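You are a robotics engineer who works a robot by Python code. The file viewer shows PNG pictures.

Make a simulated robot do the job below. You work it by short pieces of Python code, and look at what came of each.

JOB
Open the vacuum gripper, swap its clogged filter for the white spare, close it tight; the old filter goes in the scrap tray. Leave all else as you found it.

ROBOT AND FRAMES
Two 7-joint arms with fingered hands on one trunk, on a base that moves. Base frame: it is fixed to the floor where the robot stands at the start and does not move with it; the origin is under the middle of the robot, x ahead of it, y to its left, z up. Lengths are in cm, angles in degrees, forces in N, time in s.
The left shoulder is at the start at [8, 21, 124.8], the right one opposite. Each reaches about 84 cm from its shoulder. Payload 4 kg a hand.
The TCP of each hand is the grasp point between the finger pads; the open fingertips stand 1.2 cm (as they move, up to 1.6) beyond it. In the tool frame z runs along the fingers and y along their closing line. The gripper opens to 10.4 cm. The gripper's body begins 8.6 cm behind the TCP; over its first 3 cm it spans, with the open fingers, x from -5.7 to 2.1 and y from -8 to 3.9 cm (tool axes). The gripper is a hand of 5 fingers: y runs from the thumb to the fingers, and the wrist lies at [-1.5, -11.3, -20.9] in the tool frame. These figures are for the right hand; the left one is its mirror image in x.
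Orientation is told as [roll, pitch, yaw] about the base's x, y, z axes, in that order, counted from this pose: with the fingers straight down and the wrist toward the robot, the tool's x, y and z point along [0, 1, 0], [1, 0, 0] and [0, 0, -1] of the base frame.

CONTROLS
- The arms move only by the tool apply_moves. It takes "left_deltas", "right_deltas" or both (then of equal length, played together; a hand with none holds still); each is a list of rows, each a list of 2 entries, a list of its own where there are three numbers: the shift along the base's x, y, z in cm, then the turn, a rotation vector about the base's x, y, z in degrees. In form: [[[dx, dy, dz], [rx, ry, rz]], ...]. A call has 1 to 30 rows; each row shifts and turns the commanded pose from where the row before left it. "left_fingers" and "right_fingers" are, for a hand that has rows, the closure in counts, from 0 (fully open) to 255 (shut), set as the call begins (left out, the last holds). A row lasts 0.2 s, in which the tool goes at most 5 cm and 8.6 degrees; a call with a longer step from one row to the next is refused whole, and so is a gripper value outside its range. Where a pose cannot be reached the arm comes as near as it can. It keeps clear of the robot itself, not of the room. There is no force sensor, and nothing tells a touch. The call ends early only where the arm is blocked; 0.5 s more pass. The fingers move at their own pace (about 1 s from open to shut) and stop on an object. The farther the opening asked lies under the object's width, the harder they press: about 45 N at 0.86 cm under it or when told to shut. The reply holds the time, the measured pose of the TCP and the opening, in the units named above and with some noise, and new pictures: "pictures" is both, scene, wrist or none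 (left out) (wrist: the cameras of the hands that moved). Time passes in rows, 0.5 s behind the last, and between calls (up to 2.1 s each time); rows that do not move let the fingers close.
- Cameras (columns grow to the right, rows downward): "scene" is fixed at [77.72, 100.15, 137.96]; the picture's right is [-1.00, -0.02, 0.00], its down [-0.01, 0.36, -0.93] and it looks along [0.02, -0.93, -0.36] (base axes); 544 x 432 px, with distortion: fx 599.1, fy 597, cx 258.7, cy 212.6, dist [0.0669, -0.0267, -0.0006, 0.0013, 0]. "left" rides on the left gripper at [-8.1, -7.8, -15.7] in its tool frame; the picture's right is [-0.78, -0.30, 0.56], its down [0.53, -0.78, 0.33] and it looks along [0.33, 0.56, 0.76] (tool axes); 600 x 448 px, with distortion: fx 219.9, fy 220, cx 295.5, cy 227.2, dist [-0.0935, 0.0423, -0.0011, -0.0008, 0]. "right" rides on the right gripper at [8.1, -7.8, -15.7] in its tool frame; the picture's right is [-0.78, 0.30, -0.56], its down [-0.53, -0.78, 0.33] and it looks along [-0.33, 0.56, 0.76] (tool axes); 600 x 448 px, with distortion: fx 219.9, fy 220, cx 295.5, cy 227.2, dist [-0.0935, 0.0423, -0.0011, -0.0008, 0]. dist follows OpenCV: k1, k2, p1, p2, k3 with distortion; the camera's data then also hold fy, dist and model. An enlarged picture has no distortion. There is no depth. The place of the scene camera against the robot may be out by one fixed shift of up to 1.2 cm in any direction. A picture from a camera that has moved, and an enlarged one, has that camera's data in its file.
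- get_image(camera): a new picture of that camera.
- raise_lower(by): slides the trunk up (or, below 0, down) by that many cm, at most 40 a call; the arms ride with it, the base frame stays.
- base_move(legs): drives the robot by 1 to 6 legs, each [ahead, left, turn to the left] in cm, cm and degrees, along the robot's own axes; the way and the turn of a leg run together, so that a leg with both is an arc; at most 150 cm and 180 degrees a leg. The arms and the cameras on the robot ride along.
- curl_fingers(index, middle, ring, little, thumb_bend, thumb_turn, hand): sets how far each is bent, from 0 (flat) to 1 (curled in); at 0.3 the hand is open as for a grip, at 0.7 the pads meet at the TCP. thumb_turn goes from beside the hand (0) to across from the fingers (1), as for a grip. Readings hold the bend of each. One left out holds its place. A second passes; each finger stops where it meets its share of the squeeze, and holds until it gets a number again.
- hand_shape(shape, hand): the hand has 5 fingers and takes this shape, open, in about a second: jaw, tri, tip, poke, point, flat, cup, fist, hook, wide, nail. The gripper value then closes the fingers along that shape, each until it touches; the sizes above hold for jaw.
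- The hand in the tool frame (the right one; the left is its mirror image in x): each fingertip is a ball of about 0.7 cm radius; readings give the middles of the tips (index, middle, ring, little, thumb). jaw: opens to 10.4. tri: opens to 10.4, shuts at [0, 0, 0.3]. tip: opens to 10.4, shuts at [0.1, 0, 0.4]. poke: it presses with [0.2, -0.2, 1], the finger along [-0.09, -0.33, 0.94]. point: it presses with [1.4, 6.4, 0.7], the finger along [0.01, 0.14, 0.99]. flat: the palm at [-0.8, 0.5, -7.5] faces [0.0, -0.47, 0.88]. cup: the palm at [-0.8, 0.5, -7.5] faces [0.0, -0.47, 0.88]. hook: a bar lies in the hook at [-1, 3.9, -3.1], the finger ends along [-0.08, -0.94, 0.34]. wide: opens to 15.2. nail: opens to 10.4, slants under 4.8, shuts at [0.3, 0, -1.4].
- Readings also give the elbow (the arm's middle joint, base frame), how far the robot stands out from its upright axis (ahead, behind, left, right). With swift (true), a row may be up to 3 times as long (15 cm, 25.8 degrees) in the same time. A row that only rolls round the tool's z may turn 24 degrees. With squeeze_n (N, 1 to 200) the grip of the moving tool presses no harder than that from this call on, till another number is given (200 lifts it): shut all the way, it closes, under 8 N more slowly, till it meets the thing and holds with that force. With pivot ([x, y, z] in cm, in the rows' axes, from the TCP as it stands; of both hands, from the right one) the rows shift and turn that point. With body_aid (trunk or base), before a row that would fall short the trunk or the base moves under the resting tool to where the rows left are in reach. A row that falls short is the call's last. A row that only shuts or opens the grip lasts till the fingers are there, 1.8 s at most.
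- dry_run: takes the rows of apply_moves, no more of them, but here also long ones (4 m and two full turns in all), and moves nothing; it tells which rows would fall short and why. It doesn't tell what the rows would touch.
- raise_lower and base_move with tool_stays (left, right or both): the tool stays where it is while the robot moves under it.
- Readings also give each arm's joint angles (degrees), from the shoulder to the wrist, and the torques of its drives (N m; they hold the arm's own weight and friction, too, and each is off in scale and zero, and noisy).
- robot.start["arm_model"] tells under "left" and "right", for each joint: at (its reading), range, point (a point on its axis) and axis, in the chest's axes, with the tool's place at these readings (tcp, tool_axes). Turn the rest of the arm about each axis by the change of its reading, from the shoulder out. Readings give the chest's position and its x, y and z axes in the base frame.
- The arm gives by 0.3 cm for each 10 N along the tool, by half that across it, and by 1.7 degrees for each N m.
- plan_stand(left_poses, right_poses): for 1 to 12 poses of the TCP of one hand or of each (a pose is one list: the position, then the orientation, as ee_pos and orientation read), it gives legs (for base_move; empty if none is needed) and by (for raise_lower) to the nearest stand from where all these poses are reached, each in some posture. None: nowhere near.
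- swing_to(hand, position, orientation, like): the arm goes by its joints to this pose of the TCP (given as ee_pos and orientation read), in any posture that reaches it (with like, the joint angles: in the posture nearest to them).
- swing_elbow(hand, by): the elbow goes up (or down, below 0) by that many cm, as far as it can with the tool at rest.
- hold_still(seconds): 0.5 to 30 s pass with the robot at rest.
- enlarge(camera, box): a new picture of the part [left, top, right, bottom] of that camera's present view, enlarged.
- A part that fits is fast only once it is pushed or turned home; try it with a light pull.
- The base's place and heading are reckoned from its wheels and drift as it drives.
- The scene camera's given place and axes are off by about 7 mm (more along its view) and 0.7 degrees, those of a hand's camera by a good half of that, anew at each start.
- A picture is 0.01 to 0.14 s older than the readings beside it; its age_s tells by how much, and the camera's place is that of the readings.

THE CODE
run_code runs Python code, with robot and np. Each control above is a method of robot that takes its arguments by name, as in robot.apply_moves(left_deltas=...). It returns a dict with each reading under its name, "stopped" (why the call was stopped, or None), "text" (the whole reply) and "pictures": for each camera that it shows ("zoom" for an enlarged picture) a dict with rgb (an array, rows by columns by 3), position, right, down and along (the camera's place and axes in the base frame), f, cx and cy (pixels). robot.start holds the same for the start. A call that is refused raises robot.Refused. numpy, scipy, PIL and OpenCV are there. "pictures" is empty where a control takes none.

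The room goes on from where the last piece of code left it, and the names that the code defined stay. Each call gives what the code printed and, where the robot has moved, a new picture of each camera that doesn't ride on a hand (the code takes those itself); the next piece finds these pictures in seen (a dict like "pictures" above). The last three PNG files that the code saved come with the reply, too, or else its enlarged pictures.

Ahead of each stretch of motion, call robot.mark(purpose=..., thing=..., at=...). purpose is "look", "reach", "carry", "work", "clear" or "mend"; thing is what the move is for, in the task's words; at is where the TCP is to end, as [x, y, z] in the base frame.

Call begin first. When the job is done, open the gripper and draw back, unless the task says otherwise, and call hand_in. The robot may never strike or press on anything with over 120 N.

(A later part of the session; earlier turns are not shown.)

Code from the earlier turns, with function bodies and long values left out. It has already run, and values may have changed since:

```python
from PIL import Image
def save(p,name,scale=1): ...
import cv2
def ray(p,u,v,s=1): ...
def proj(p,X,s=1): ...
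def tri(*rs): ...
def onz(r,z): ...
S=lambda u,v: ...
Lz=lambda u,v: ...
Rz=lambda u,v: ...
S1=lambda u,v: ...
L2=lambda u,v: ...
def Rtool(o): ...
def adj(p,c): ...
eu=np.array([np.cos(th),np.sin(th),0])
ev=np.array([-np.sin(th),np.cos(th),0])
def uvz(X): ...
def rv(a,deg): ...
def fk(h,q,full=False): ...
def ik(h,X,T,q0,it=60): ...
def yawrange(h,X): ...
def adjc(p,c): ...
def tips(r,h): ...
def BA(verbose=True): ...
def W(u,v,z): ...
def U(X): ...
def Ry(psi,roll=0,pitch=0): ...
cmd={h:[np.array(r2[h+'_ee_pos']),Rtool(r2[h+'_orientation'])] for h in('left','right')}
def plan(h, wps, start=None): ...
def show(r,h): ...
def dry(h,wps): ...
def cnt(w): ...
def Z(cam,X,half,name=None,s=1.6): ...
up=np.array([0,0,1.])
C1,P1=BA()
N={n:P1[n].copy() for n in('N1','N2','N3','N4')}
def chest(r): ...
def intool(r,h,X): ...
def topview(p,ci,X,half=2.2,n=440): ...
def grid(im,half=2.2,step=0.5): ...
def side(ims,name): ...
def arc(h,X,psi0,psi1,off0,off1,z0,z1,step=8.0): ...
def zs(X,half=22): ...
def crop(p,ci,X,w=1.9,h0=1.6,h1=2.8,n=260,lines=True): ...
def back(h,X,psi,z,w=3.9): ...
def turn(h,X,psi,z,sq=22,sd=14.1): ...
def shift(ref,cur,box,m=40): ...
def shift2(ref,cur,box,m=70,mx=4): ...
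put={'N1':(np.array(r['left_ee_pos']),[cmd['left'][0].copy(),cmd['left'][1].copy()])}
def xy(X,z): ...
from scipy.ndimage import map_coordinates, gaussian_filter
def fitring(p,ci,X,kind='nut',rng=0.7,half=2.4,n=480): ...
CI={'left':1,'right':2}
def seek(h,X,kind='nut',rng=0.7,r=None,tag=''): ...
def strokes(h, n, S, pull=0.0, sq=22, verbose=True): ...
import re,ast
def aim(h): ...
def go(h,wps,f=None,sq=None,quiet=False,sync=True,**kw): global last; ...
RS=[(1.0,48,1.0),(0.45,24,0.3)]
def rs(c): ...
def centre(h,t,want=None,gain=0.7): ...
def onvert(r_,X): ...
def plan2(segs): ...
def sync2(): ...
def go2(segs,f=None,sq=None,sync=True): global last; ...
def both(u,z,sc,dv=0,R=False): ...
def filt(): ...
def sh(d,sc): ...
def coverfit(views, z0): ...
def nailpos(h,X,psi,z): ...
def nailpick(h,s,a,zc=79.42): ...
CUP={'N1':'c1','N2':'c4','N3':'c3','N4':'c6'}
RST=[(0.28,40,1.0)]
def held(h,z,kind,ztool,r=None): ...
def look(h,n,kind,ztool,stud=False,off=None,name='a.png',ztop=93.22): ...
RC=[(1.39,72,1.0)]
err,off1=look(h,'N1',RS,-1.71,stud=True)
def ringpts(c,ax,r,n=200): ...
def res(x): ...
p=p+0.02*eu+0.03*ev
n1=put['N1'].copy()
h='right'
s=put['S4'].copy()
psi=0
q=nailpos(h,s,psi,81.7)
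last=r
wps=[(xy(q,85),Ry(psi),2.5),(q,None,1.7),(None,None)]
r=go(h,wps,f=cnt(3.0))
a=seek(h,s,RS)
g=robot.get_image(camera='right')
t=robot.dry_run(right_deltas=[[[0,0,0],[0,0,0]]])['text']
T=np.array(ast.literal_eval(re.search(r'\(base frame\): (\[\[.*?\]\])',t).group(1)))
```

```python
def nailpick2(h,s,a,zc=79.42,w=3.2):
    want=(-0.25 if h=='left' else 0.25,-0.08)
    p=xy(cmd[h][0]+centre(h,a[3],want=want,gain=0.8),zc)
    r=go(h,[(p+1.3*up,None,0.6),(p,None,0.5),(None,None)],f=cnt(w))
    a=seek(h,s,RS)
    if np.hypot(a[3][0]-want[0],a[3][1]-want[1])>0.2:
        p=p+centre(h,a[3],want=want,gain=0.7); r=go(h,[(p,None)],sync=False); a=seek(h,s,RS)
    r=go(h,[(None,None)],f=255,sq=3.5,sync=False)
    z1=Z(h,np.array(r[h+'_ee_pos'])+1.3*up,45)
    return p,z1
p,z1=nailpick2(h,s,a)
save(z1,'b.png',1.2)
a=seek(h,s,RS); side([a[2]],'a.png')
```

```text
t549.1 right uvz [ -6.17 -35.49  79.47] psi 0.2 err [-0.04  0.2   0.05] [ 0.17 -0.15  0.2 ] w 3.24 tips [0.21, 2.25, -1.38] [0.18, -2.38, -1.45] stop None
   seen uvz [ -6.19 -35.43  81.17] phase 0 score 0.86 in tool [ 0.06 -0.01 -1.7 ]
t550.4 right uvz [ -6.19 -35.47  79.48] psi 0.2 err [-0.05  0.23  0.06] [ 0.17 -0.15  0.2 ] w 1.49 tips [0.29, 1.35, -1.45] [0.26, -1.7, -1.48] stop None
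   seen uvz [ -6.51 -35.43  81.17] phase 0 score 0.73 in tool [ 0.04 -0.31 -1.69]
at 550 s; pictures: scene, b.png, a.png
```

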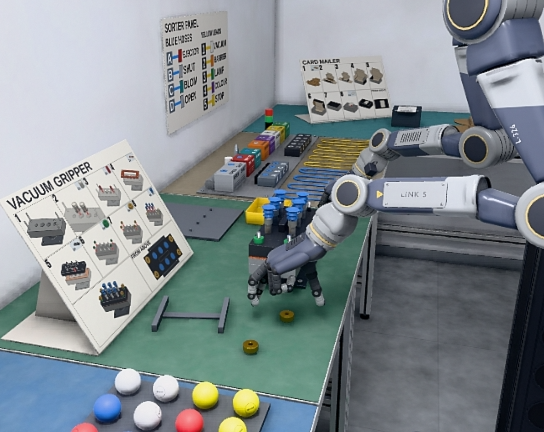

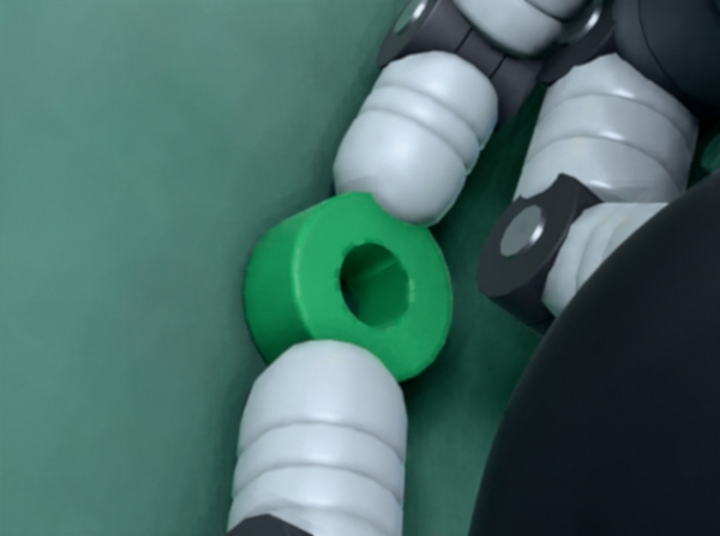

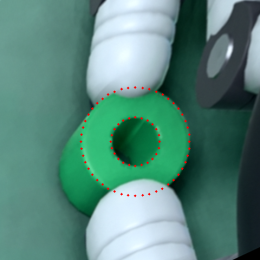

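```python
q=xy(N['N4'],94.8)-Ry(psi)@np.array([0.06,-0.28,0])
robot.mark(purpose='carry',thing='spacer onto the back right stud',at=list(xy(q,90.45)))
wps=[(xy(p,81.0),None,0.8),(W(-5.2,-32.5,87),None,3.5),(W(0.5,-20,94),None,4),(xy(q,95.2)-2.2*ev,None,4),(q,None,2.3),(None,None)]
r=go(h,wps)
err,off4=look(h,'N4',RS,-1.70,stud=True)
```

```text
t553.4 right uvz [  3.45 -10.05  94.81] psi 0.2 err [0.03 0.02 0.01] [ 0.07 -0.12  0.2 ] w 1.25 tips [0.28, 1.27, -1.35] [0.23, -1.63, -1.48] stop None
  stud [ 2.68 -9.63 93.22] 0.66
  held [ 3.1  -9.7  96.51] 0.55 in tool [ 0.35 -0.35 -1.7 ] cup [ 2.28 -5.12 96.72] 0.90 off uv 0.40159616712399726 -4.513304652875388 ERR uv 0.42 -0.07
at 553 s; pictures: scene, a.png, b.png, c.png
```

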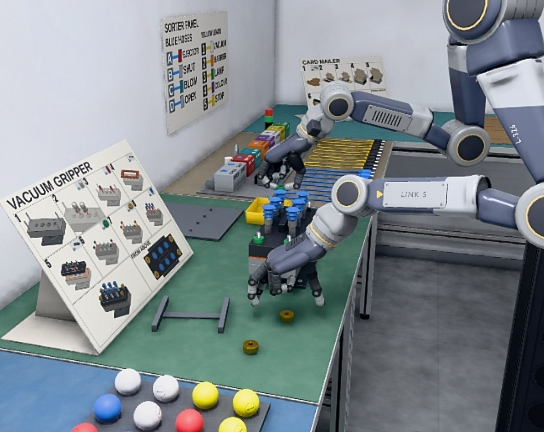

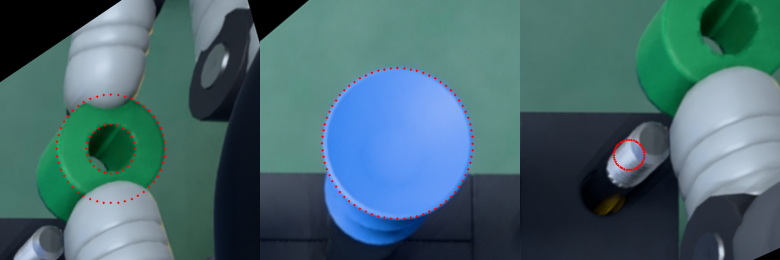

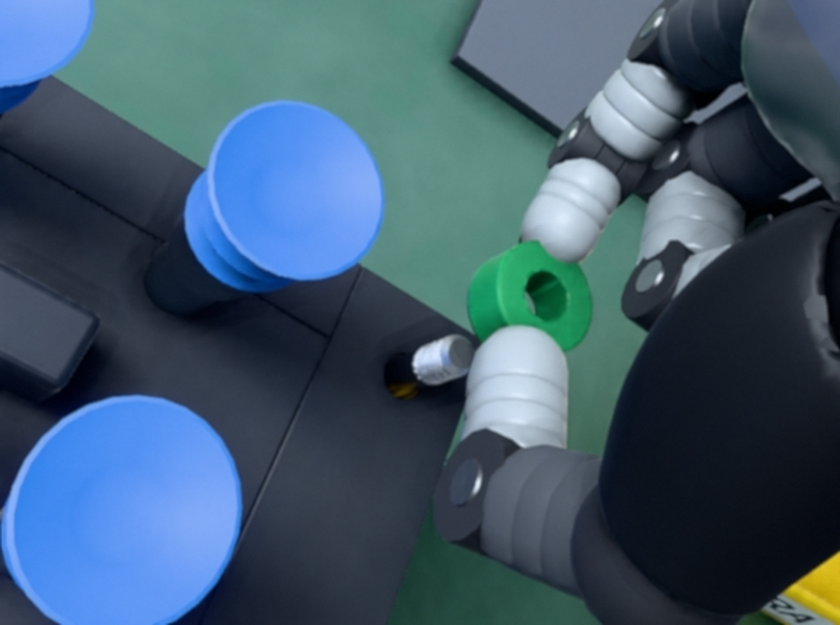

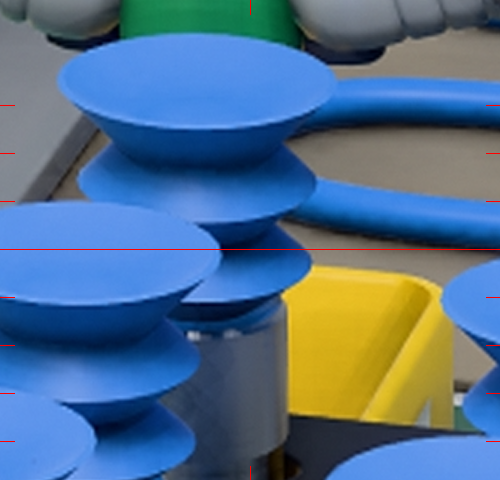

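```python
from scipy.optimize import minimize
def fit3(h,z,X0,kind='spacer',dzs=np.arange(-0.5,0.31,0.1),tilt=False,name=None):
    # 3D edge fit of a held ring part; X0 = guess for the middle of its top face
    q=adjc(z,C1[CI[h]]); C=np.array(q['position']); im=z['rgb'].astype(np.float32); sg=1.8 if h=='left' else 2.2
    gx=np.stack([gaussian_filter(im[...,c],sg,order=(0,1)) for c in range(3)]); gy=np.stack([gaussian_filter(im[...,c],sg,order=(1,0)) for c in range(3)])
    d=C-X0; a0=np.arctan2(d@ev,d@eu)
    def pts(x):
        c=W(*x[:3]); ax=up+x[3]*eu+x[4]*ev; ax/=np.linalg.norm(ax); e1=eu-(eu@ax)*ax; e1/=np.linalg.norm(e1); e2=np.cross(ax,e1); P=[];T=[]
        if kind=='spacer': rings=[(0,0.99,a0+np.linspace(0,2*np.pi,60,endpoint=False)),(0,0.45,np.linspace(0,2*np.pi,36,endpoint=False)),(1.0,0.99,a0+np.linspace(-1.3,1.3,26))]
        else: rings=[(0,0.45,np.linspace(0,2*np.pi,36,endpoint=False))]
        for dz,r_,an in rings:
            P.append(c-dz*ax+r_*(np.cos(an)[:,None]*e1+np.sin(an)[:,None]*e2)); T.append(-np.sin(an)[:,None]*e1+np.cos(an)[:,None]*e2)
        if kind=='nut':
            ph=np.radians(x[5]+15+30*np.arange(12)); 
            for dz,sel in ((0,np.ones(12,bool)),(1.03,np.cos(ph-a0)>0.3)):
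                n_=np.cos(ph[sel])[:,None]*e1+np.sin(ph[sel])[:,None]*e2; t_=-np.sin(ph[sel])[:,None]*e1+np.cos(ph[sel])[:,None]*e2
                for t in np.linspace(-.28,.28,5): P.append(c-dz*ax+1.285*n_+t*t_); T.append(t_)
        return np.vstack(P),np.vstack(T)
    def sc(x):
        P,T=pts(x); a=proj(q,P); b=proj(q,P+0.01*T)-a; b/=np.linalg.norm(b,axis=1)[:,None]; s=0
        for c in range(3): s=s+(map_coordinates(gx[c],[a[:,1],a[:,0]],order=1)*b[:,1]-map_coordinates(gy[c],[a[:,1],a[:,0]],order=1)*b[:,0])**2
        return np.tanh(np.sqrt(s)/5).mean()
    cand=[]
    for dz in dzs:
        Xg=X0+dz*d/d[2]
        Xm,ph,s_,_=fitring(z,CI[h],Xg,RS if kind=='spacer' else 'nut',rng=0.35); x=np.r_[(Xm-W(0,0,0))@eu,(Xm-W(0,0,0))@ev,Xm[2],0,0,ph]; cand.append((sc(x),x))
    cand.sort(key=lambda t:-t[0]); best=(-1,None)
    idx=[0,1,2]+([3,4] if tilt else [])+([5] if kind=='nut' else []); st=np.array([.04,.04,.06,.04,.04,2])[idx]
    for s_,x in cand[:3]:
        def f(y): xx=x.copy(); xx[idx]=y; return -sc(xx)
        o=minimize(f,x[idx],method='Nelder-Mead',options=dict(initial_simplex=np.vstack([x[idx],x[idx]+np.diag(st)]),xatol=2e-3,fatol=1e-4,maxfev=500))
        xx=x.copy(); xx[idx]=o.x
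        if -o.fun>best[0]: best=(-o.fun,xx)
    x=best[1]; v=np.ascontiguousarray(z['rgb']).astype(np.uint8).copy()
    for a in proj(q,pts(x)[0]): cv2.circle(v,(int(round(a[0])),int(round(a[1]))),1,(255,0,0),-1)
    if name: Image.fromarray(v).save(name)
    X=W(*x[:3]); print('  fit3 top uvz',x[:3].round(2),'tilt',np.degrees(x[3:5]).round(1),'ph %.0f'%(x[5]%30),'sc %.2f'%best[0],'in tool',intool(last,h,X))
    return X,x,v
Xh=np.array(last[h+'_ee_pos'])+Rtool(last[h+'_orientation'])@np.array([0.35,-0.35,-1.7])
z=Z(h,Xh-0.9*up,34)
X,x,v=fit3(h,z,Xh); X2,x2,v2=fit3(h,z,Xh,tilt=True,name='b.png')
St=fitring(z,CI[h],W(2.99,-10.07,93.22),RST,rng=0.12); print(U(St[0]),St[2]); side([St[3]],'a.png')
```

```text
fit3 top uvz [ 3.3  -9.89 96.19] tilt [0. 0.] ph 0 sc 0.74 in tool [ 0.17 -0.14 -1.38]
  fit3 top uvz [ 3.26 -9.84 96.27] tilt [3.3 2.7] ph 0 sc 0.77 in tool [ 0.22 -0.18 -1.46]
[  2.97 -10.11  93.22] 0.718334576430508
at 553 s; pictures: b.png, a.png
```

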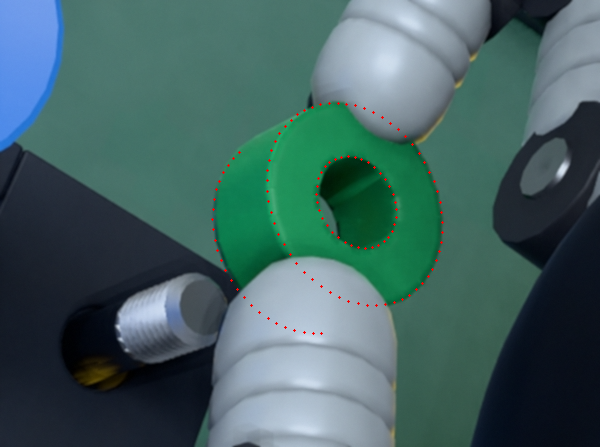

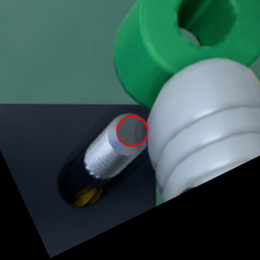

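```python
Cp=fitring(Z(h,P1['c6'],50),CI[h],P1['c6'],RC,rng=0.7); off4=St[0]-Cp[0]; print(U(Cp[0]),off4@eu,off4@ev)
def look3(h,n,off,tin,kind='spacer',tilt=True,hb=1.0):
    Xh=np.array(last[h+'_ee_pos'])+Rtool(last[h+'_orientation'])@np.array(tin)
    z=Z(h,Xh-0.7*up,34); X,x,v=fit3(h,z,Xh,kind,dzs=np.arange(-0.3,0.21,0.1),tilt=False); X2,x2,v2=fit3(h,z,Xh,kind,dzs=np.arange(-0.3,0.21,0.1),tilt=True,name='b.png')
    Cp=fitring(Z(h,P1[CUP[n]],50),CI[h],P1[CUP[n]],RC,rng=0.7); st=Cp[0]+off
    b1=X-hb*up; b2=X2-hb*(up+x2[3]*eu+x2[4]*ev)
    for b in (b1,b2): print('  bottom z %.2f ERR uv %.2f %.2f'%(b[2],(b-st)@eu,(b-st)@ev))
    print('  cup',U(Cp[0]),'%.2f'%Cp[2])
    zs_=zs(xy(N[n],93.5),22); side([crop(zs_,0,xy(N[n],93.22),n=500,w=2.6,h0=2.6,h1=2.4)],'c.png')
    return ((b1+b2)/2-st)*[1,1,0],intool(last,h,(X+X2)/2)
p=xy(cmd[h][0]-0.29*eu-0.22*ev,93.05)
r=go(h,[(p,None,1.0),(None,None)],sync=False)
err,tin=look3(h,'N4',off4,[0.2,-0.16,-1.42])
```

```text
[ 2.28 -5.13 96.72] 0.6908140802339626 -4.987454586127392
t554.3 right uvz [  3.21 -10.29  93.09] psi 0.1 err [ 0.08 -0.01  0.04] [ 0.19 -0.05  0.1 ] w 1.25 tips [0.28, 1.27, -1.35] [0.23, -1.63, -1.48] stop None
  fit3 top uvz [  3.01 -10.22  94.61] tilt [0. 0.] ph 0 sc 0.77 in tool [ 0.07 -0.2  -1.52]
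  fit3 top uvz [  2.98 -10.19  94.66] tilt [3.9 2.5] ph 0 sc 0.80 in tool [ 0.11 -0.23 -1.57]
  bottom z 93.61 ERR uv -0.10 -0.07
  bottom z 93.66 ERR uv -0.19 -0.08
  cup [ 2.41 -5.16 96.72] 0.94
at 554 s; pictures: scene, b.png, c.png
```

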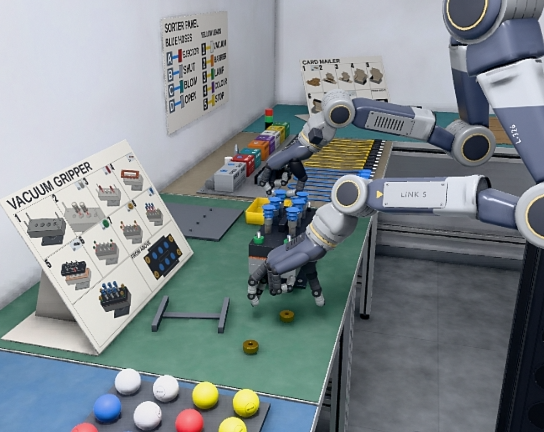

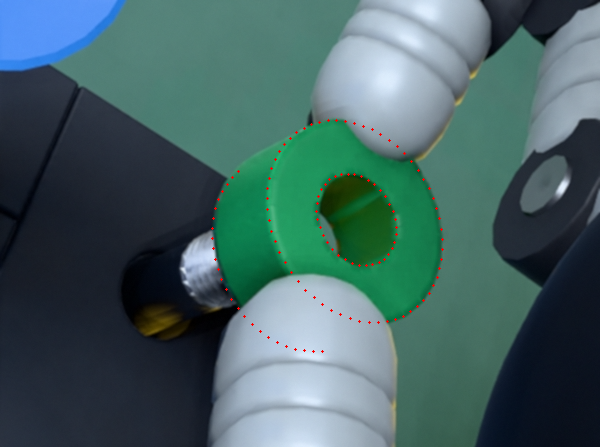

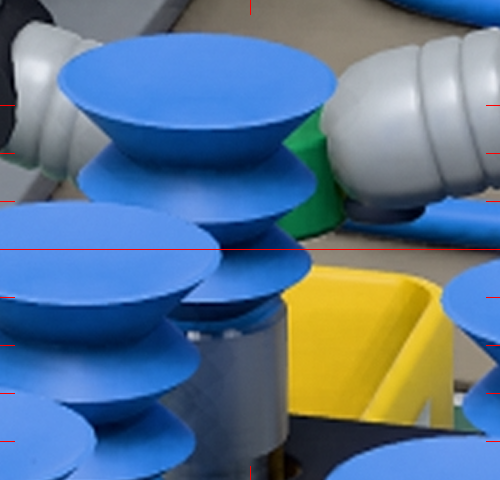

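```python
p=p+0.07*eu+0.05*ev
r=go(h,[(xy(p,92.85),None,0.25),(xy(p,92.05),None,0.2)],sync=False)
err,tin=look3(h,'N4',off4,tin)
```

```text
t555.6 right uvz [  3.19 -10.12  92.08] psi 0.2 err [0.02 0.13 0.03] [ 0.17 -0.15  0.2 ] w 1.25 tips [0.28, 1.27, -1.35] [0.23, -1.63, -1.48] stop None
  fit3 top uvz [  3.03 -10.06  93.67] tilt [0. 0.] ph 0 sc 0.79 in tool [ 0.06 -0.16 -1.59]
  fit3 top uvz [  3.03 -10.06  93.68] tilt [3.3 1.6] ph 0 sc 0.80 in tool [ 0.07 -0.16 -1.6 ]
  bottom z 92.67 ERR uv 0.02 0.06
  bottom z 92.68 ERR uv -0.04 0.04
  cup [ 2.31 -5.14 96.72] 0.95
at 556 s; pictures: scene, b.png, c.png
```

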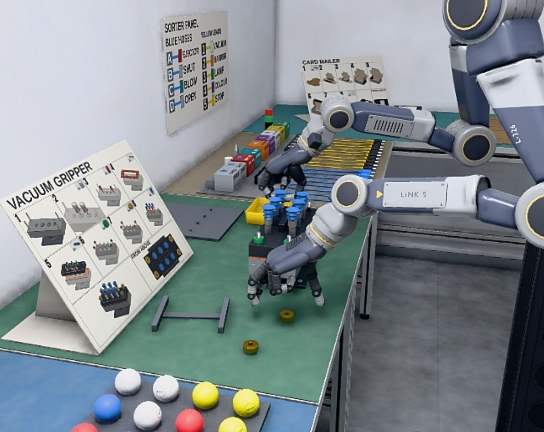

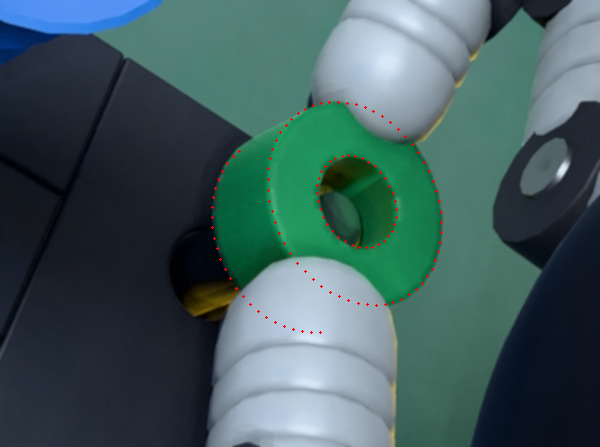

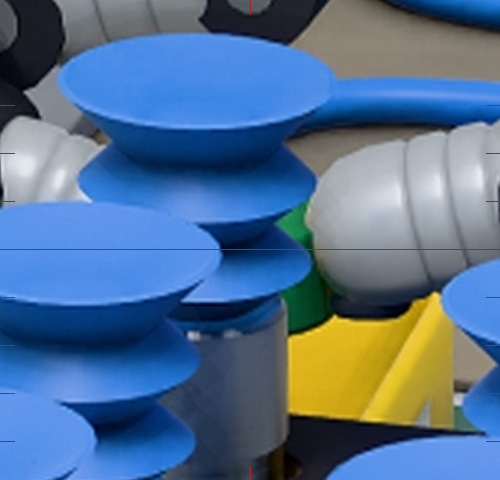

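```python
r=go(h,[(xy(p,90.5),None,0.4)],sync=False)
robot.mark(purpose='clear',thing='spacer on the back right stud',at=list(xy(p,93.6)))
r=go(h,[(None,None)],f=cnt(3.1),sync=False)
z=Z(h,xy(N['N4'],92),60,'c.png',1.2)
s=put['S3'].copy(); psi=-27
q=nailpos(h,s,psi,81.7)
robot.mark(purpose='reach',thing='spacer for the front right stud',at=list(xy(q,79.42)))
wps=[(xy(p,93.6),None,2.0),(W(2.2,-13.5,94.6),Ry(-5),4),(W(-4.0,-24.5,90),Ry(-21),4.5),(xy(q,84.5),Ry(psi),4),(q,None,2),(None,None)]
r=go(h,wps)
a=seek(h,s,RS); side([a[2]],'a.png'); z=Z(h,s,90,'b.png',1.2)
```

```text
t556.8 right uvz [  3.25 -10.3   90.54] psi 0.2 err [ 0.03 -0.06  0.04] [ 0.19 -0.05  0.2 ] w 1.25 tips [0.28, 1.27, -1.35] [0.23, -1.63, -1.48] stop None
t558.3 right uvz [  3.24 -10.28  90.53] psi 0.2 err [ 0.03 -0.04  0.03] [ 0.17 -0.15  0.2 ] w 3.17 tips [0.17, 2.28, -1.43] [0.1, -2.39, -1.53] stop None
   resync [-0.05  0.04 -0.07]
t560.8 right uvz [ -6.35 -28.13  81.87] psi -27.0 err [-0.1  -0.07  0.17] [-0.13 -0.15  0.  ] w 3.17 tips [0.17, 2.28, -1.43] [0.1, -2.39, -1.53] stop None
   seen uvz [ -6.33 -27.66  81.17] phase 0 score 0.80 in tool [ 0.43 -0.19  0.7 ]
at 561 s; pictures: scene, c.png, a.png, b.png
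```

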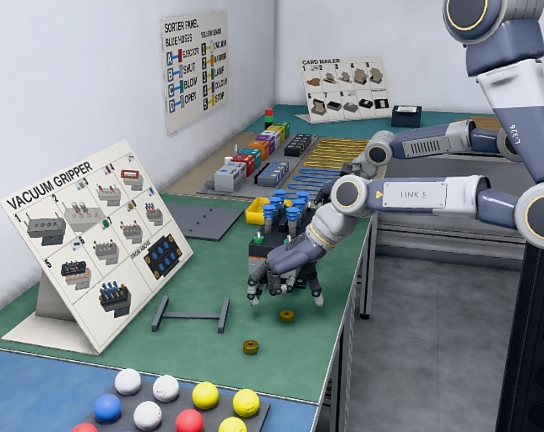

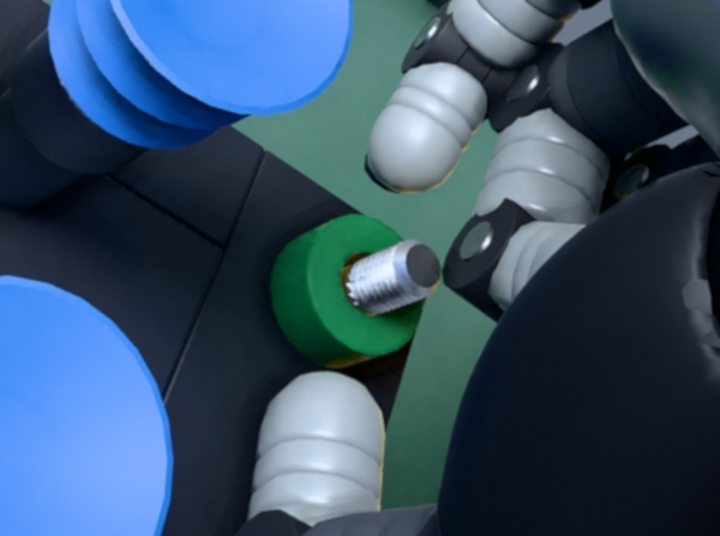

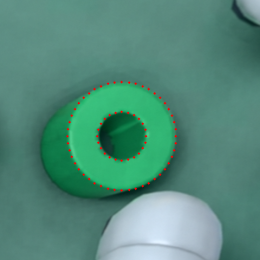

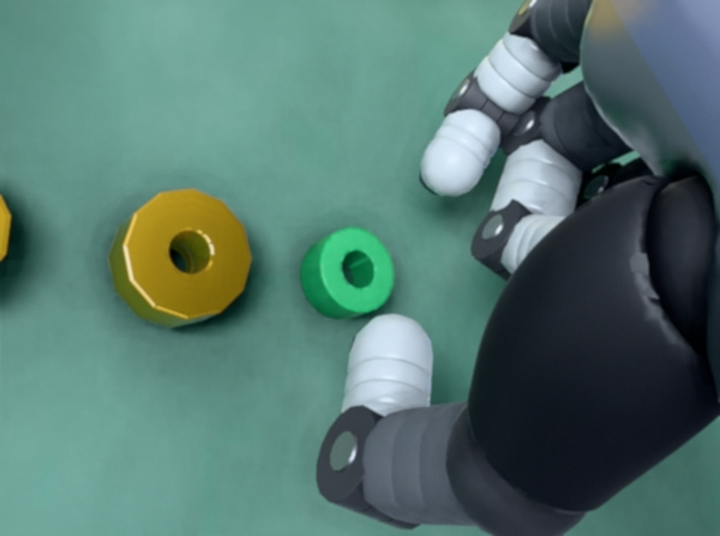

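```python
want=(0.12,-0.1)
p=xy(cmd[h][0]+centre(h,a[3],want=want,gain=0.8),79.42)
r=go(h,[(p+0.7*up,None,1.4),(p,None,0.4),(None,None)],sync=False)
a=seek(h,s,RS)
if np.hypot(a[3][0]-want[0],a[3][1]-want[1])>0.2:
    p=p+centre(h,a[3],want=want,gain=0.7); r=go(h,[(p,None)],sync=False); a=seek(h,s,RS)
r=go(h,[(None,None)],f=255,sq=3.5,sync=False)
z1=Z(h,np.array(r[h+'_ee_pos'])+1.3*up,45,'b.png',1.2)
a=seek(h,s,RS); side([a[2]],'a.png')
```

```text
t561.8 right uvz [ -6.2  -27.87  79.49] psi -27.0 err [ 0.01 -0.09  0.07] [-0.13 -0.15  0.  ] w 3.17 tips [0.17, 2.28, -1.43] [0.1, -2.39, -1.53] stop None
   seen uvz [ -6.38 -27.71  81.17] phase 0 score 0.87 in tool [ 0.06 -0.23 -1.68]
t563.1 right uvz [ -6.2  -27.85  79.5 ] psi -27.0 err [ 0.02 -0.07  0.08] [-0.13 -0.15  0.  ] w 1.52 tips [0.29, 1.37, -1.42] [0.14, -1.62, -1.51] stop None
   seen uvz [ -6.52 -27.66  81.17] phase 0 score 0.72 in tool [ 0.02 -0.36 -1.67]
at 563 s; pictures: scene, b.png, a.png
```

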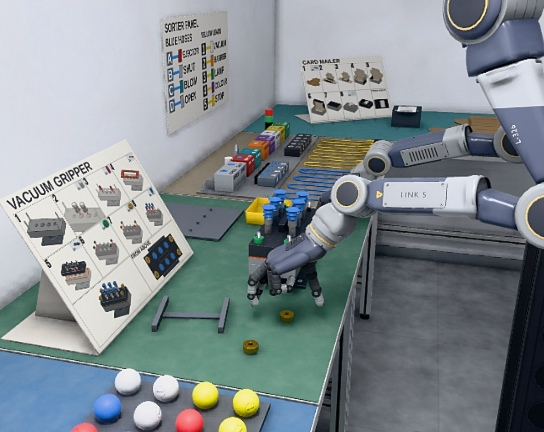

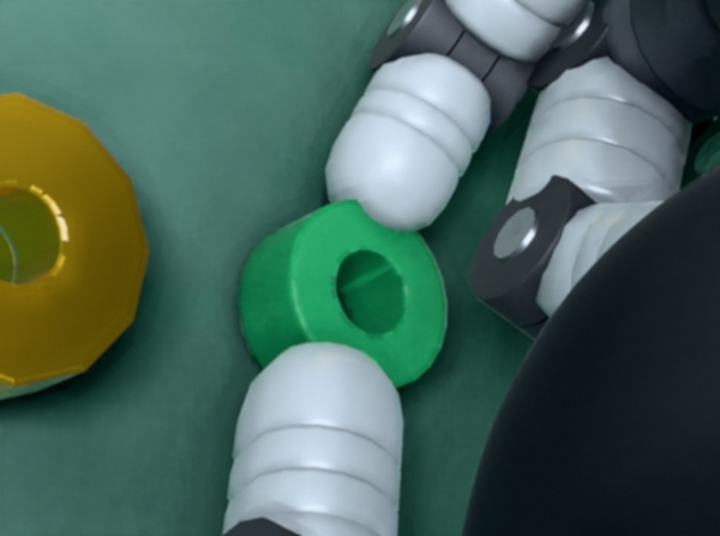

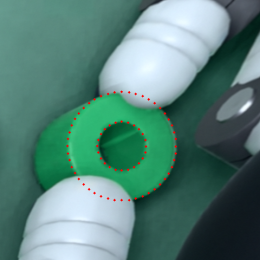

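```python
q=xy(N['N3']-0.05*eu-0.05*ev,94.8)-Ry(psi)@np.array([0.1,-0.2,0])
robot.mark(purpose='carry',thing='spacer onto the front right stud',at=list(xy(q,90.45)))
wps=[(xy(p,81.0),None,0.8),(W(-5.8,-26,87.5),None,3.5),(W(-4.4,-19,94),None,4),(xy(q,95.2)-2.2*ev,None,4),(q,None,2.3),(None,None)]
r=go(h,wps)
def studoff(h,n,guess=None,rng=0.3):
    Cp=fitring(Z(h,P1[CUP[n]],50),CI[h],P1[CUP[n]],RC,rng=0.7)
    nom={'N1':(-0.58,4.97),'N2':(0.62,4.99),'N3':(-0.6,-4.99),'N4':(0.67,-4.99)}[n]
    g=xy(Cp[0]+nom[0]*eu+nom[1]*ev,93.22); St=fitring(Z(h,g,30),CI[h],g,RST,rng=0.15); off=St[0]-Cp[0]
    print('  stud',U(St[0]),'%.2f'%St[2],'off',off@eu,off@ev); side([St[3],Cp[3]],'a.png'); return off
off3=studoff(h,'N3')
err,tin=look3(h,'N3',off3,[0.1,-0.2,-1.55])
```

```text
resync [0.03 0.03 0.07]
t565.6 right uvz [ -2.97 -10.47  95.06] psi -27.1 err [-0.04 -0.23  0.26] [-0.13 -0.15 -0.1 ] w 1.25 tips [0.21, 1.28, -1.27] [0.33, -1.56, -1.52] stop None
  stud [ -3.32 -10.1   93.22] 0.68 off -0.5149999999999901 -5.039999999999999
  fit3 top uvz [ -3.07 -10.12  96.51] tilt [0. 0.] ph 0 sc 0.74 in tool [ 0.26 -0.25 -1.45]
  fit3 top uvz [ -3.07 -10.12  96.52] tilt [ 6.  -0.3] ph 0 sc 0.79 in tool [ 0.26 -0.25 -1.46]
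  bottom z 95.51 ERR uv 0.25 -0.02
  bottom z 95.52 ERR uv 0.14 -0.01
  cup [-2.81 -5.06 96.73] 0.97
at 566 s; pictures: scene, a.png, b.png, c.png
```

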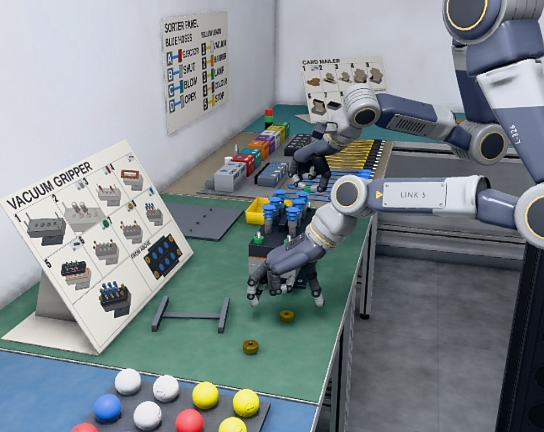

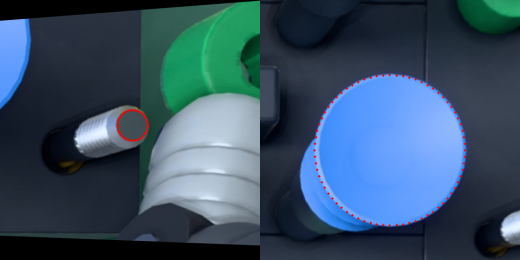

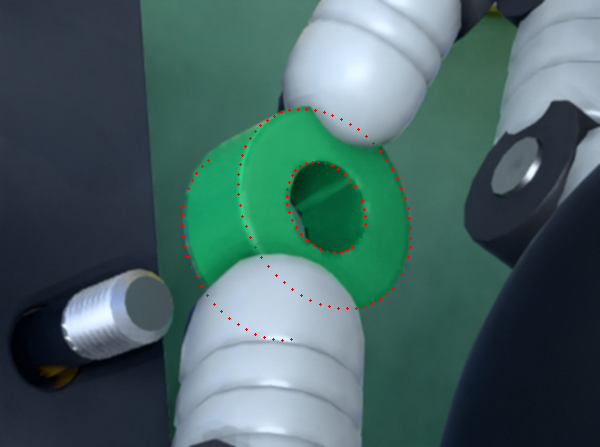

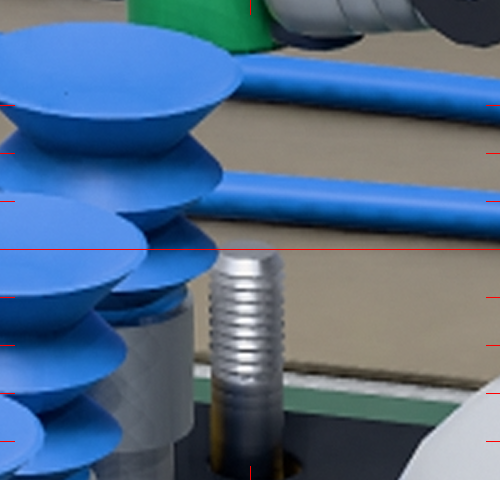

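```python
p=xy(cmd[h][0]-0.2*eu+0.01*ev,93.0)
r=go(h,[(p,None,1.0),(None,None)],sync=False)
err,tin=look3(h,'N3',off3,tin)
```

```text
t566.3 right uvz [ -3.02 -10.35  93.03] psi -26.9 err [ 0.13 -0.16  0.03] [-0.12 -0.29  0.1 ] w 1.3 tips [0.43, 1.36, -1.3] [0.33, -1.56, -1.52] stop None
  fit3 top uvz [ -3.22 -10.14  94.5 ] tilt [0. 0.] ph 0 sc 0.76 in tool [ 0.1  -0.26 -1.47]
  fit3 top uvz [ -3.23 -10.1   94.56] tilt [ 4. -1.] ph 0 sc 0.79 in tool [ 0.13 -0.29 -1.53]
  bottom z 93.50 ERR uv 0.05 -0.04
  bottom z 93.56 ERR uv -0.03 0.02
  cup [-2.76 -5.06 96.73] 0.98
at 566 s; pictures: scene, b.png, c.png
```

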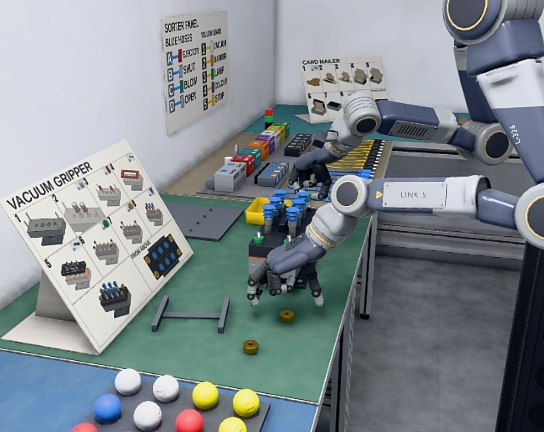

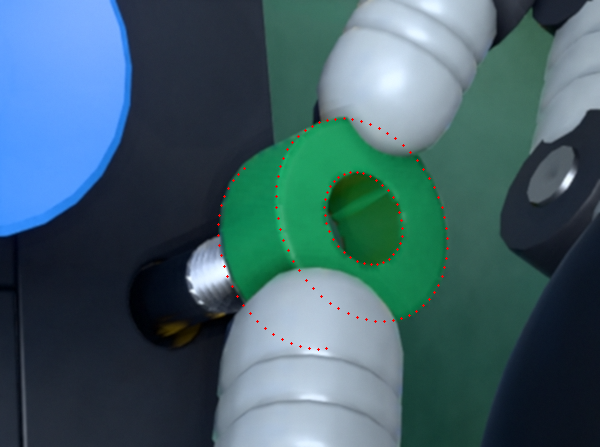

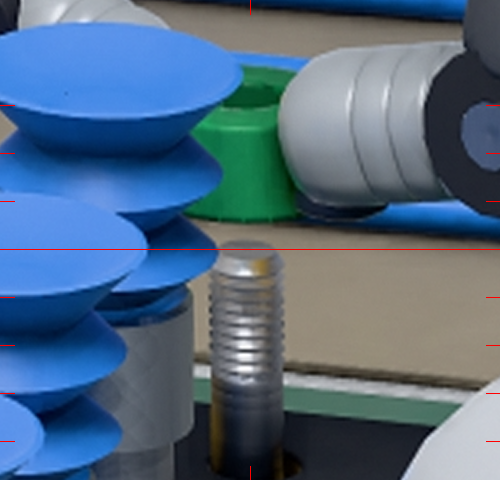

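```python
g=robot.get_image(camera='right')['pictures']['right']
print('tcp from cam',U(np.array(g['position'])-cmd[h][1]@np.array([8.1,-7.8,-15.7])),'last',U(last['right_ee_pos']),'aim',U(aim(h)))
err,tin=look3(h,'N3',off3,tin)
Xb=W(-6.52,-27.66,81.17); X,x,v=fit3(h,z1,Xb,dzs=np.arange(-0.3,0.21,0.1),name='a.png')
```

```text
tcp from cam [ -3.08 -10.4   92.91] last [ -3.02 -10.35  93.03] aim [ -3.2  -10.32  93.  ]
  fit3 top uvz [ -3.21 -10.15  94.5 ] tilt [0. 0.] ph 0 sc 0.75 in tool [ 0.09 -0.26 -1.47]
  fit3 top uvz [ -3.23 -10.11  94.56] tilt [ 4.2 -1. ] ph 0 sc 0.79 in tool [ 0.13 -0.29 -1.53]
  bottom z 93.50 ERR uv 0.06 -0.05
  bottom z 93.56 ERR uv -0.03 0.02
  cup [-2.76 -5.06 96.73] 0.98
  fit3 top uvz [ -6.46 -27.79  81.  ] tilt [0. 0.] ph 0 sc 0.82 in tool [-17.13   4.76  12.02]
at 566 s; pictures: scene, b.png, c.png, a.png
```

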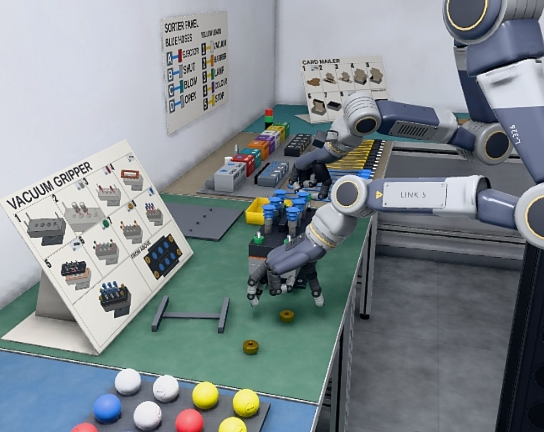

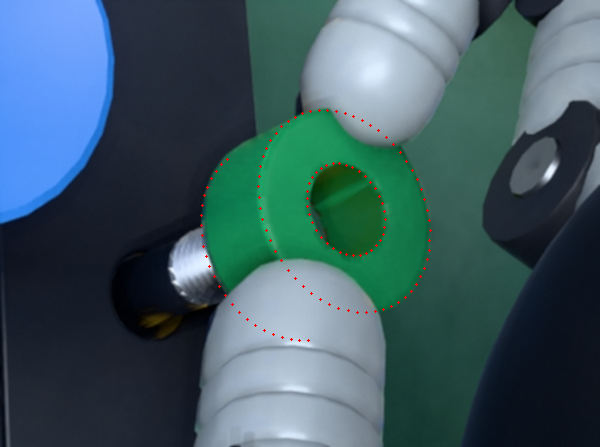

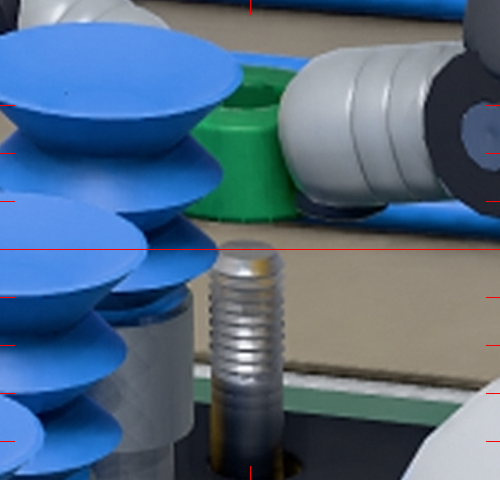

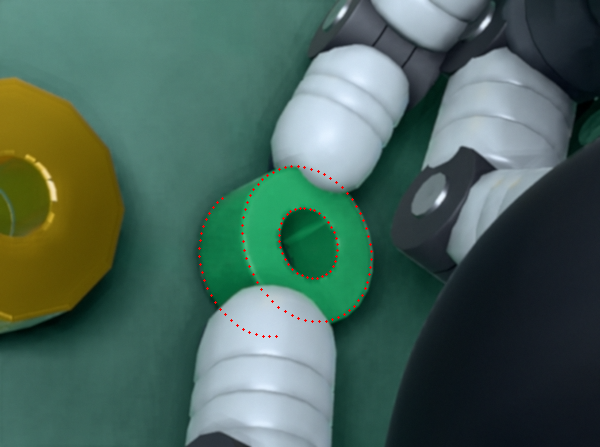

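```python
p=p-0.05*ev
r=go(h,[(xy(p,92.6),None,0.25),(xy(p,91.8),None,0.2)],sync=False)
err,tin=look3(h,'N3',off3,tin)
```

```text
t567.9 right uvz [ -3.23 -10.32  91.79] psi -26.9 err [-0.06 -0.03 -0.01] [-0.12 -0.29  0.1 ] w 1.27 tips [0.43, 1.36, -1.3] [0.33, -1.56, -1.52] stop None
  fit3 top uvz [ -3.27 -10.22  93.4 ] tilt [0. 0.] ph 0 sc 0.77 in tool [ 0.08 -0.07 -1.61]
  fit3 top uvz [ -3.29 -10.15  93.51] tilt [ 4.2 -1.1] ph 0 sc 0.78 in tool [ 0.13 -0.12 -1.72]
  bottom z 92.40 ERR uv -0.10 0.02
  bottom z 92.51 ERR uv -0.19 0.11
  cup [-2.66 -5.2  96.73] 0.96
at 568 s; pictures: scene, b.png, c.png
```

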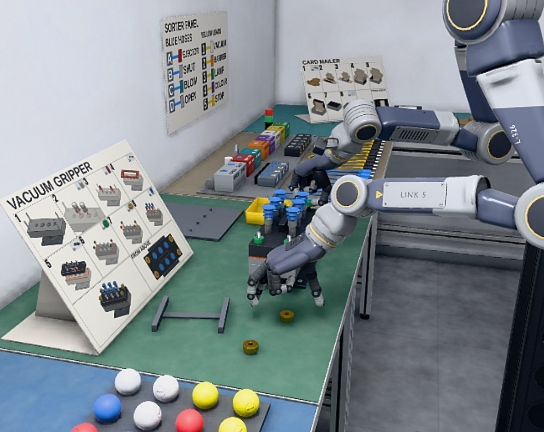

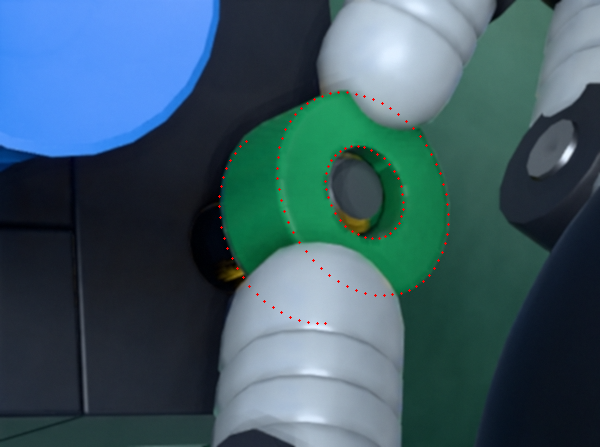

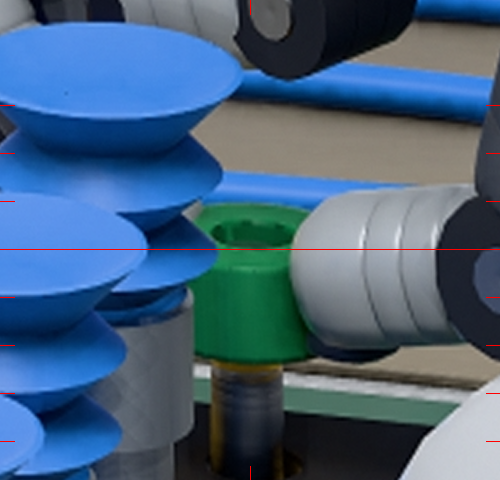

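```python
r=go(h,[(xy(p+0.05*eu,90.5),None,0.45)],sync=False)
robot.mark(purpose='clear',thing='spacer on the front right stud',at=list(xy(p,93.6)))
r=go(h,[(None,None)],f=cnt(3.1),sync=False)
z=Z(h,xy(N['N3'],92),60,'c.png',1.2)
n4=put['N4'].copy()
robot.mark(purpose='reach',thing='nut for the back right stud',at=list(xy(n4,84.5)))
r=go(h,[(xy(p,93.6),None,2.0),(W(-3.8,-13.5,94.3),Ry(-22),4),(W(-5.8,-21.8,90),Ry(-8),4.5),(xy(n4,84.5),Ry(0),3.5)])
r=robot.hand_shape(shape='tri',hand='right'); last=r; cmd[h][1]=Rtool(r[h+'_orientation']); show(r,h)
h='left'
a=seek(h,n1,'nut'); side([a[2]],'a.png'); z=Z(h,n1,90,'b.png',1.2)
```

```text
t568.9 right uvz [ -2.99 -10.35  90.51] psi -26.9 err [ 0.12 -0.1   0.01] [-0.12 -0.29  0.1 ] w 1.27 tips [0.43, 1.36, -1.3] [0.33, -1.56, -1.52] stop None
t570.4 right uvz [ -2.97 -10.33  90.53] psi -26.9 err [ 0.14 -0.08  0.03] [-0.12 -0.29  0.1 ] w 3.11 tips [0.26, 2.26, -1.44] [0.22, -2.35, -1.52] stop None
t572.5 right uvz [ -6.27 -23.52  84.46] psi -0.1 err [ 0.    0.   -0.04] [ 0.32  0.02 -0.1 ] w 3.11 tips [0.26, 2.26, -1.44] [0.22, -2.35, -1.52] stop None
t573.4 right uvz [ -6.23 -23.43  84.56] psi -0.2 err [0.07 0.08 0.06] [0. 0. 0.] w 9.38 tips [0.75, 5.76, 0.27] [0.14, -5.8, 0.25] stop None
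   seen uvz [-5.18 19.88 81.55] phase 11 score 0.93 in tool [-0.18  0.06  2.96]
at 573 s; pictures: scene, c.png, a.png, b.png
```

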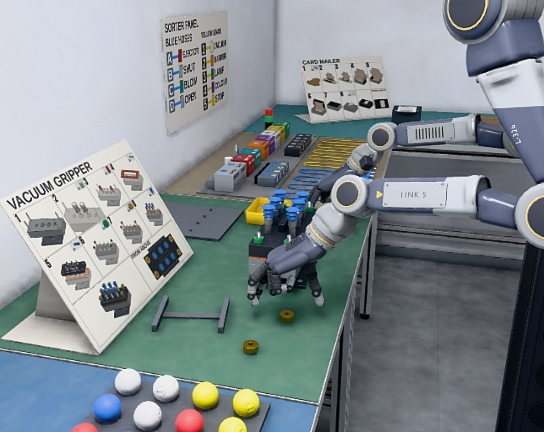

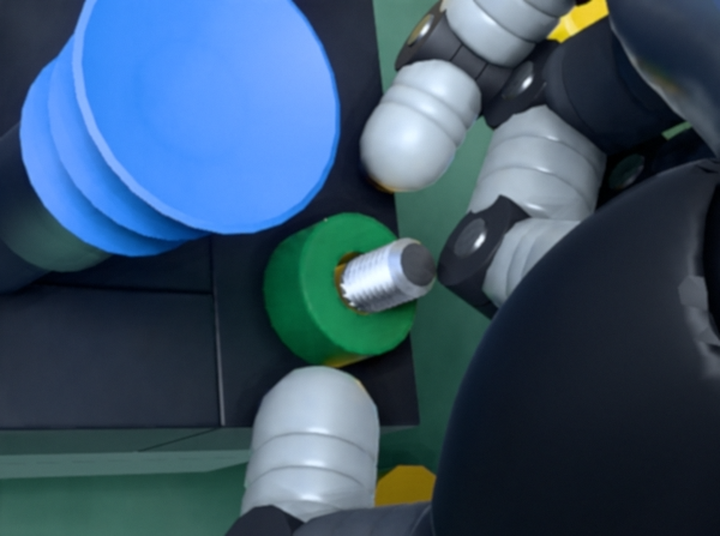

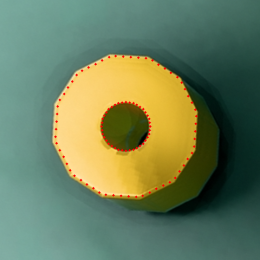

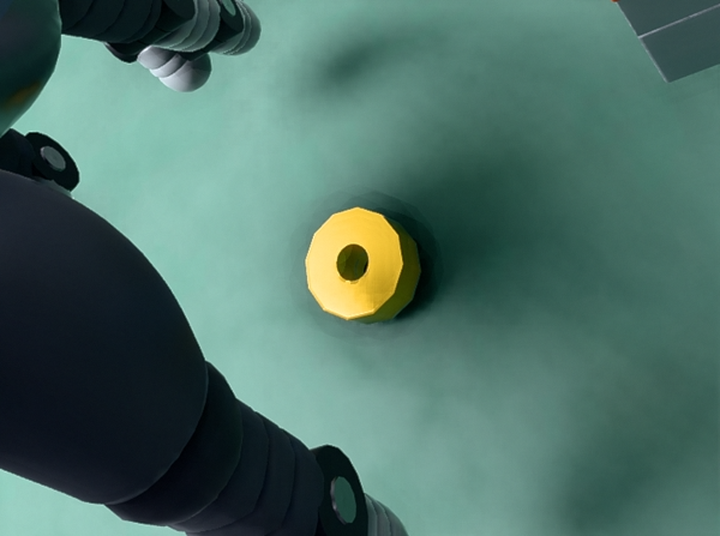

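```python
def nutpick(h,X,a,zc=81.42):
    want=(0.03 if h=='left' else -0.03,0.0)
    cmd[h][0]=aim(h)
    p=xy(cmd[h][0]+centre(h,a[3],gain=0.8),zc)
    r=go(h,[(xy(p,83.0),None,0.4),(p,None,0.55),(None,None)],f=cnt(4.1),sync=False)
    a=seek(h,X,'nut')
    if np.hypot(a[3][0]-want[0],a[3][1]-want[1])>0.22 or abs(a[3][2]+0.13)>0.16:
        p=p+centre(h,a[3],gain=0.7)+up*(-0.13-a[3][2])*0.7; r=go(h,[(p,None)],sync=False); a=seek(h,X,'nut')
    r=go(h,[(None,None),(None,None)],f=255,sq=12,sync=False)
    a=seek(h,X,'nut'); side([a[2]],'a.png'); z=Z(h,X,45,'b.png',1.2)
    return p,a
robot.mark(purpose='reach',thing='nut for the front left stud',at=list(xy(n1,81.42)))
p,a=nutpick(h,n1,a)
zs_=zs(xy(n1,81.5),22); side([crop(zs_,0,xy(n1,81.55),n=500,w=2.6,h0=2.6,h1=2.4)],'c.png')
```

```text
t575.5 left uvz [-5.13 19.69 81.31] psi 10.2 err [ 0.03  0.03 -0.11] [0. 0. 0.] w 4.07 tips [-0.93, 2.7, 0.34] [-0.07, -2.82, 0.26] stop None
   seen uvz [-5.18 19.81 81.55] phase 12 score 0.95 in tool [ 0.13 -0.04 -0.24]
t577.4 left uvz [-5.15 19.71 81.31] psi 10.2 err [ 0.01  0.05 -0.11] [-0.01 -0.1  -0.  ] w 1.59 tips [-0.91, 1.47, 0.41] [-0.02, -1.91, 0.3] stop None
   seen uvz [-5.39 19.74 81.55] phase 14 score 0.94 in tool [ 0.07 -0.23 -0.24]
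at 577 s; pictures: scene, a.png, b.png, c.png
```

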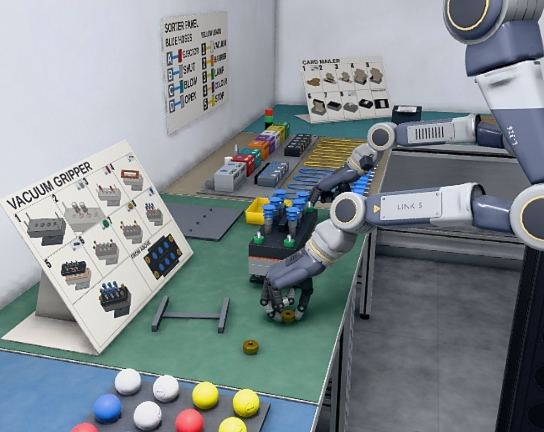

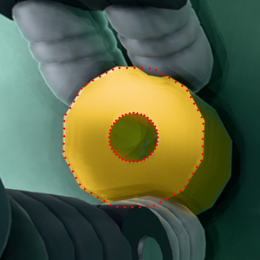

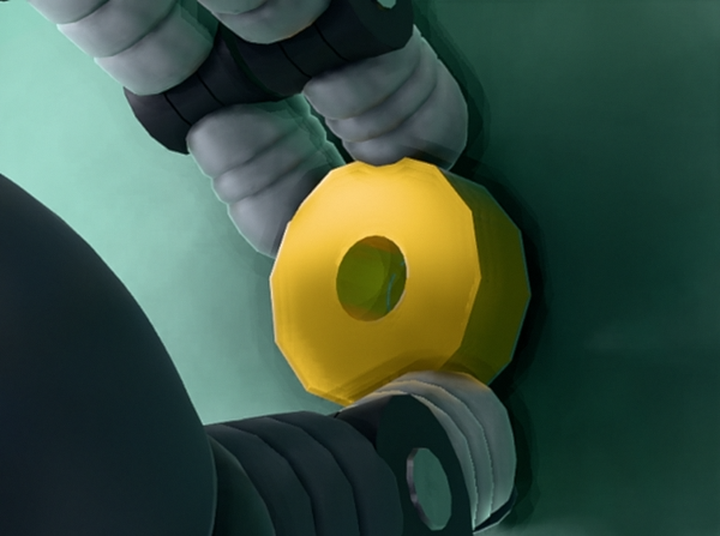

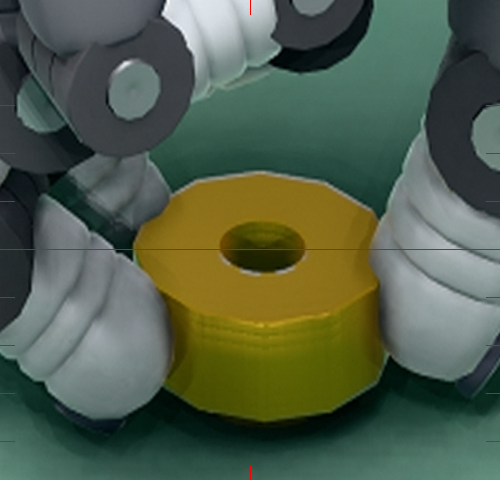

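```python
psi=60
q=xy(N['N1'],95.6)-Ry(psi)@np.array([0.07,-0.23,0])
robot.mark(purpose='carry',thing='nut onto the front left stud',at=list(xy(q,93.6)))
wps=[(xy(p,83.0),None,0.8),(W(-5.0,19.5,90),Ry(26),3.5),(W(-4.2,16.5,95.4),Ry(43),3.5),(xy(q,96.2)+2*ev,Ry(psi),3),(q,None,2.1),(None,None)]
r=go(h,wps)
err,tin=look3(h,'N1',off1,[0.07,-0.23,-0.24],kind='nut',hb=1.4)
```

```text
t581.0 left uvz [-2.94 10.3  95.47] psi 59.8 err [ 0.05  0.13 -0.13] [ 0.28  0.   -0.2 ] w 1.68 tips [-0.82, 1.5, 0.39] [-0.02, -1.91, 0.3] stop None
  fit3 top uvz [-3.1  10.19 95.68] tilt [0. 0.] ph 5 sc 0.90 in tool [ 0.09 -0.17 -0.21]
  fit3 top uvz [-3.12 10.22 95.62] tilt [-2.5  1.6] ph 5 sc 0.93 in tool [ 0.12 -0.16 -0.16]
  bottom z 94.28 ERR uv 0.21 0.24
  bottom z 94.22 ERR uv 0.25 0.22
  cup [-2.75  5.   96.74] 0.95
at 581 s; pictures: scene, b.png, c.png
```

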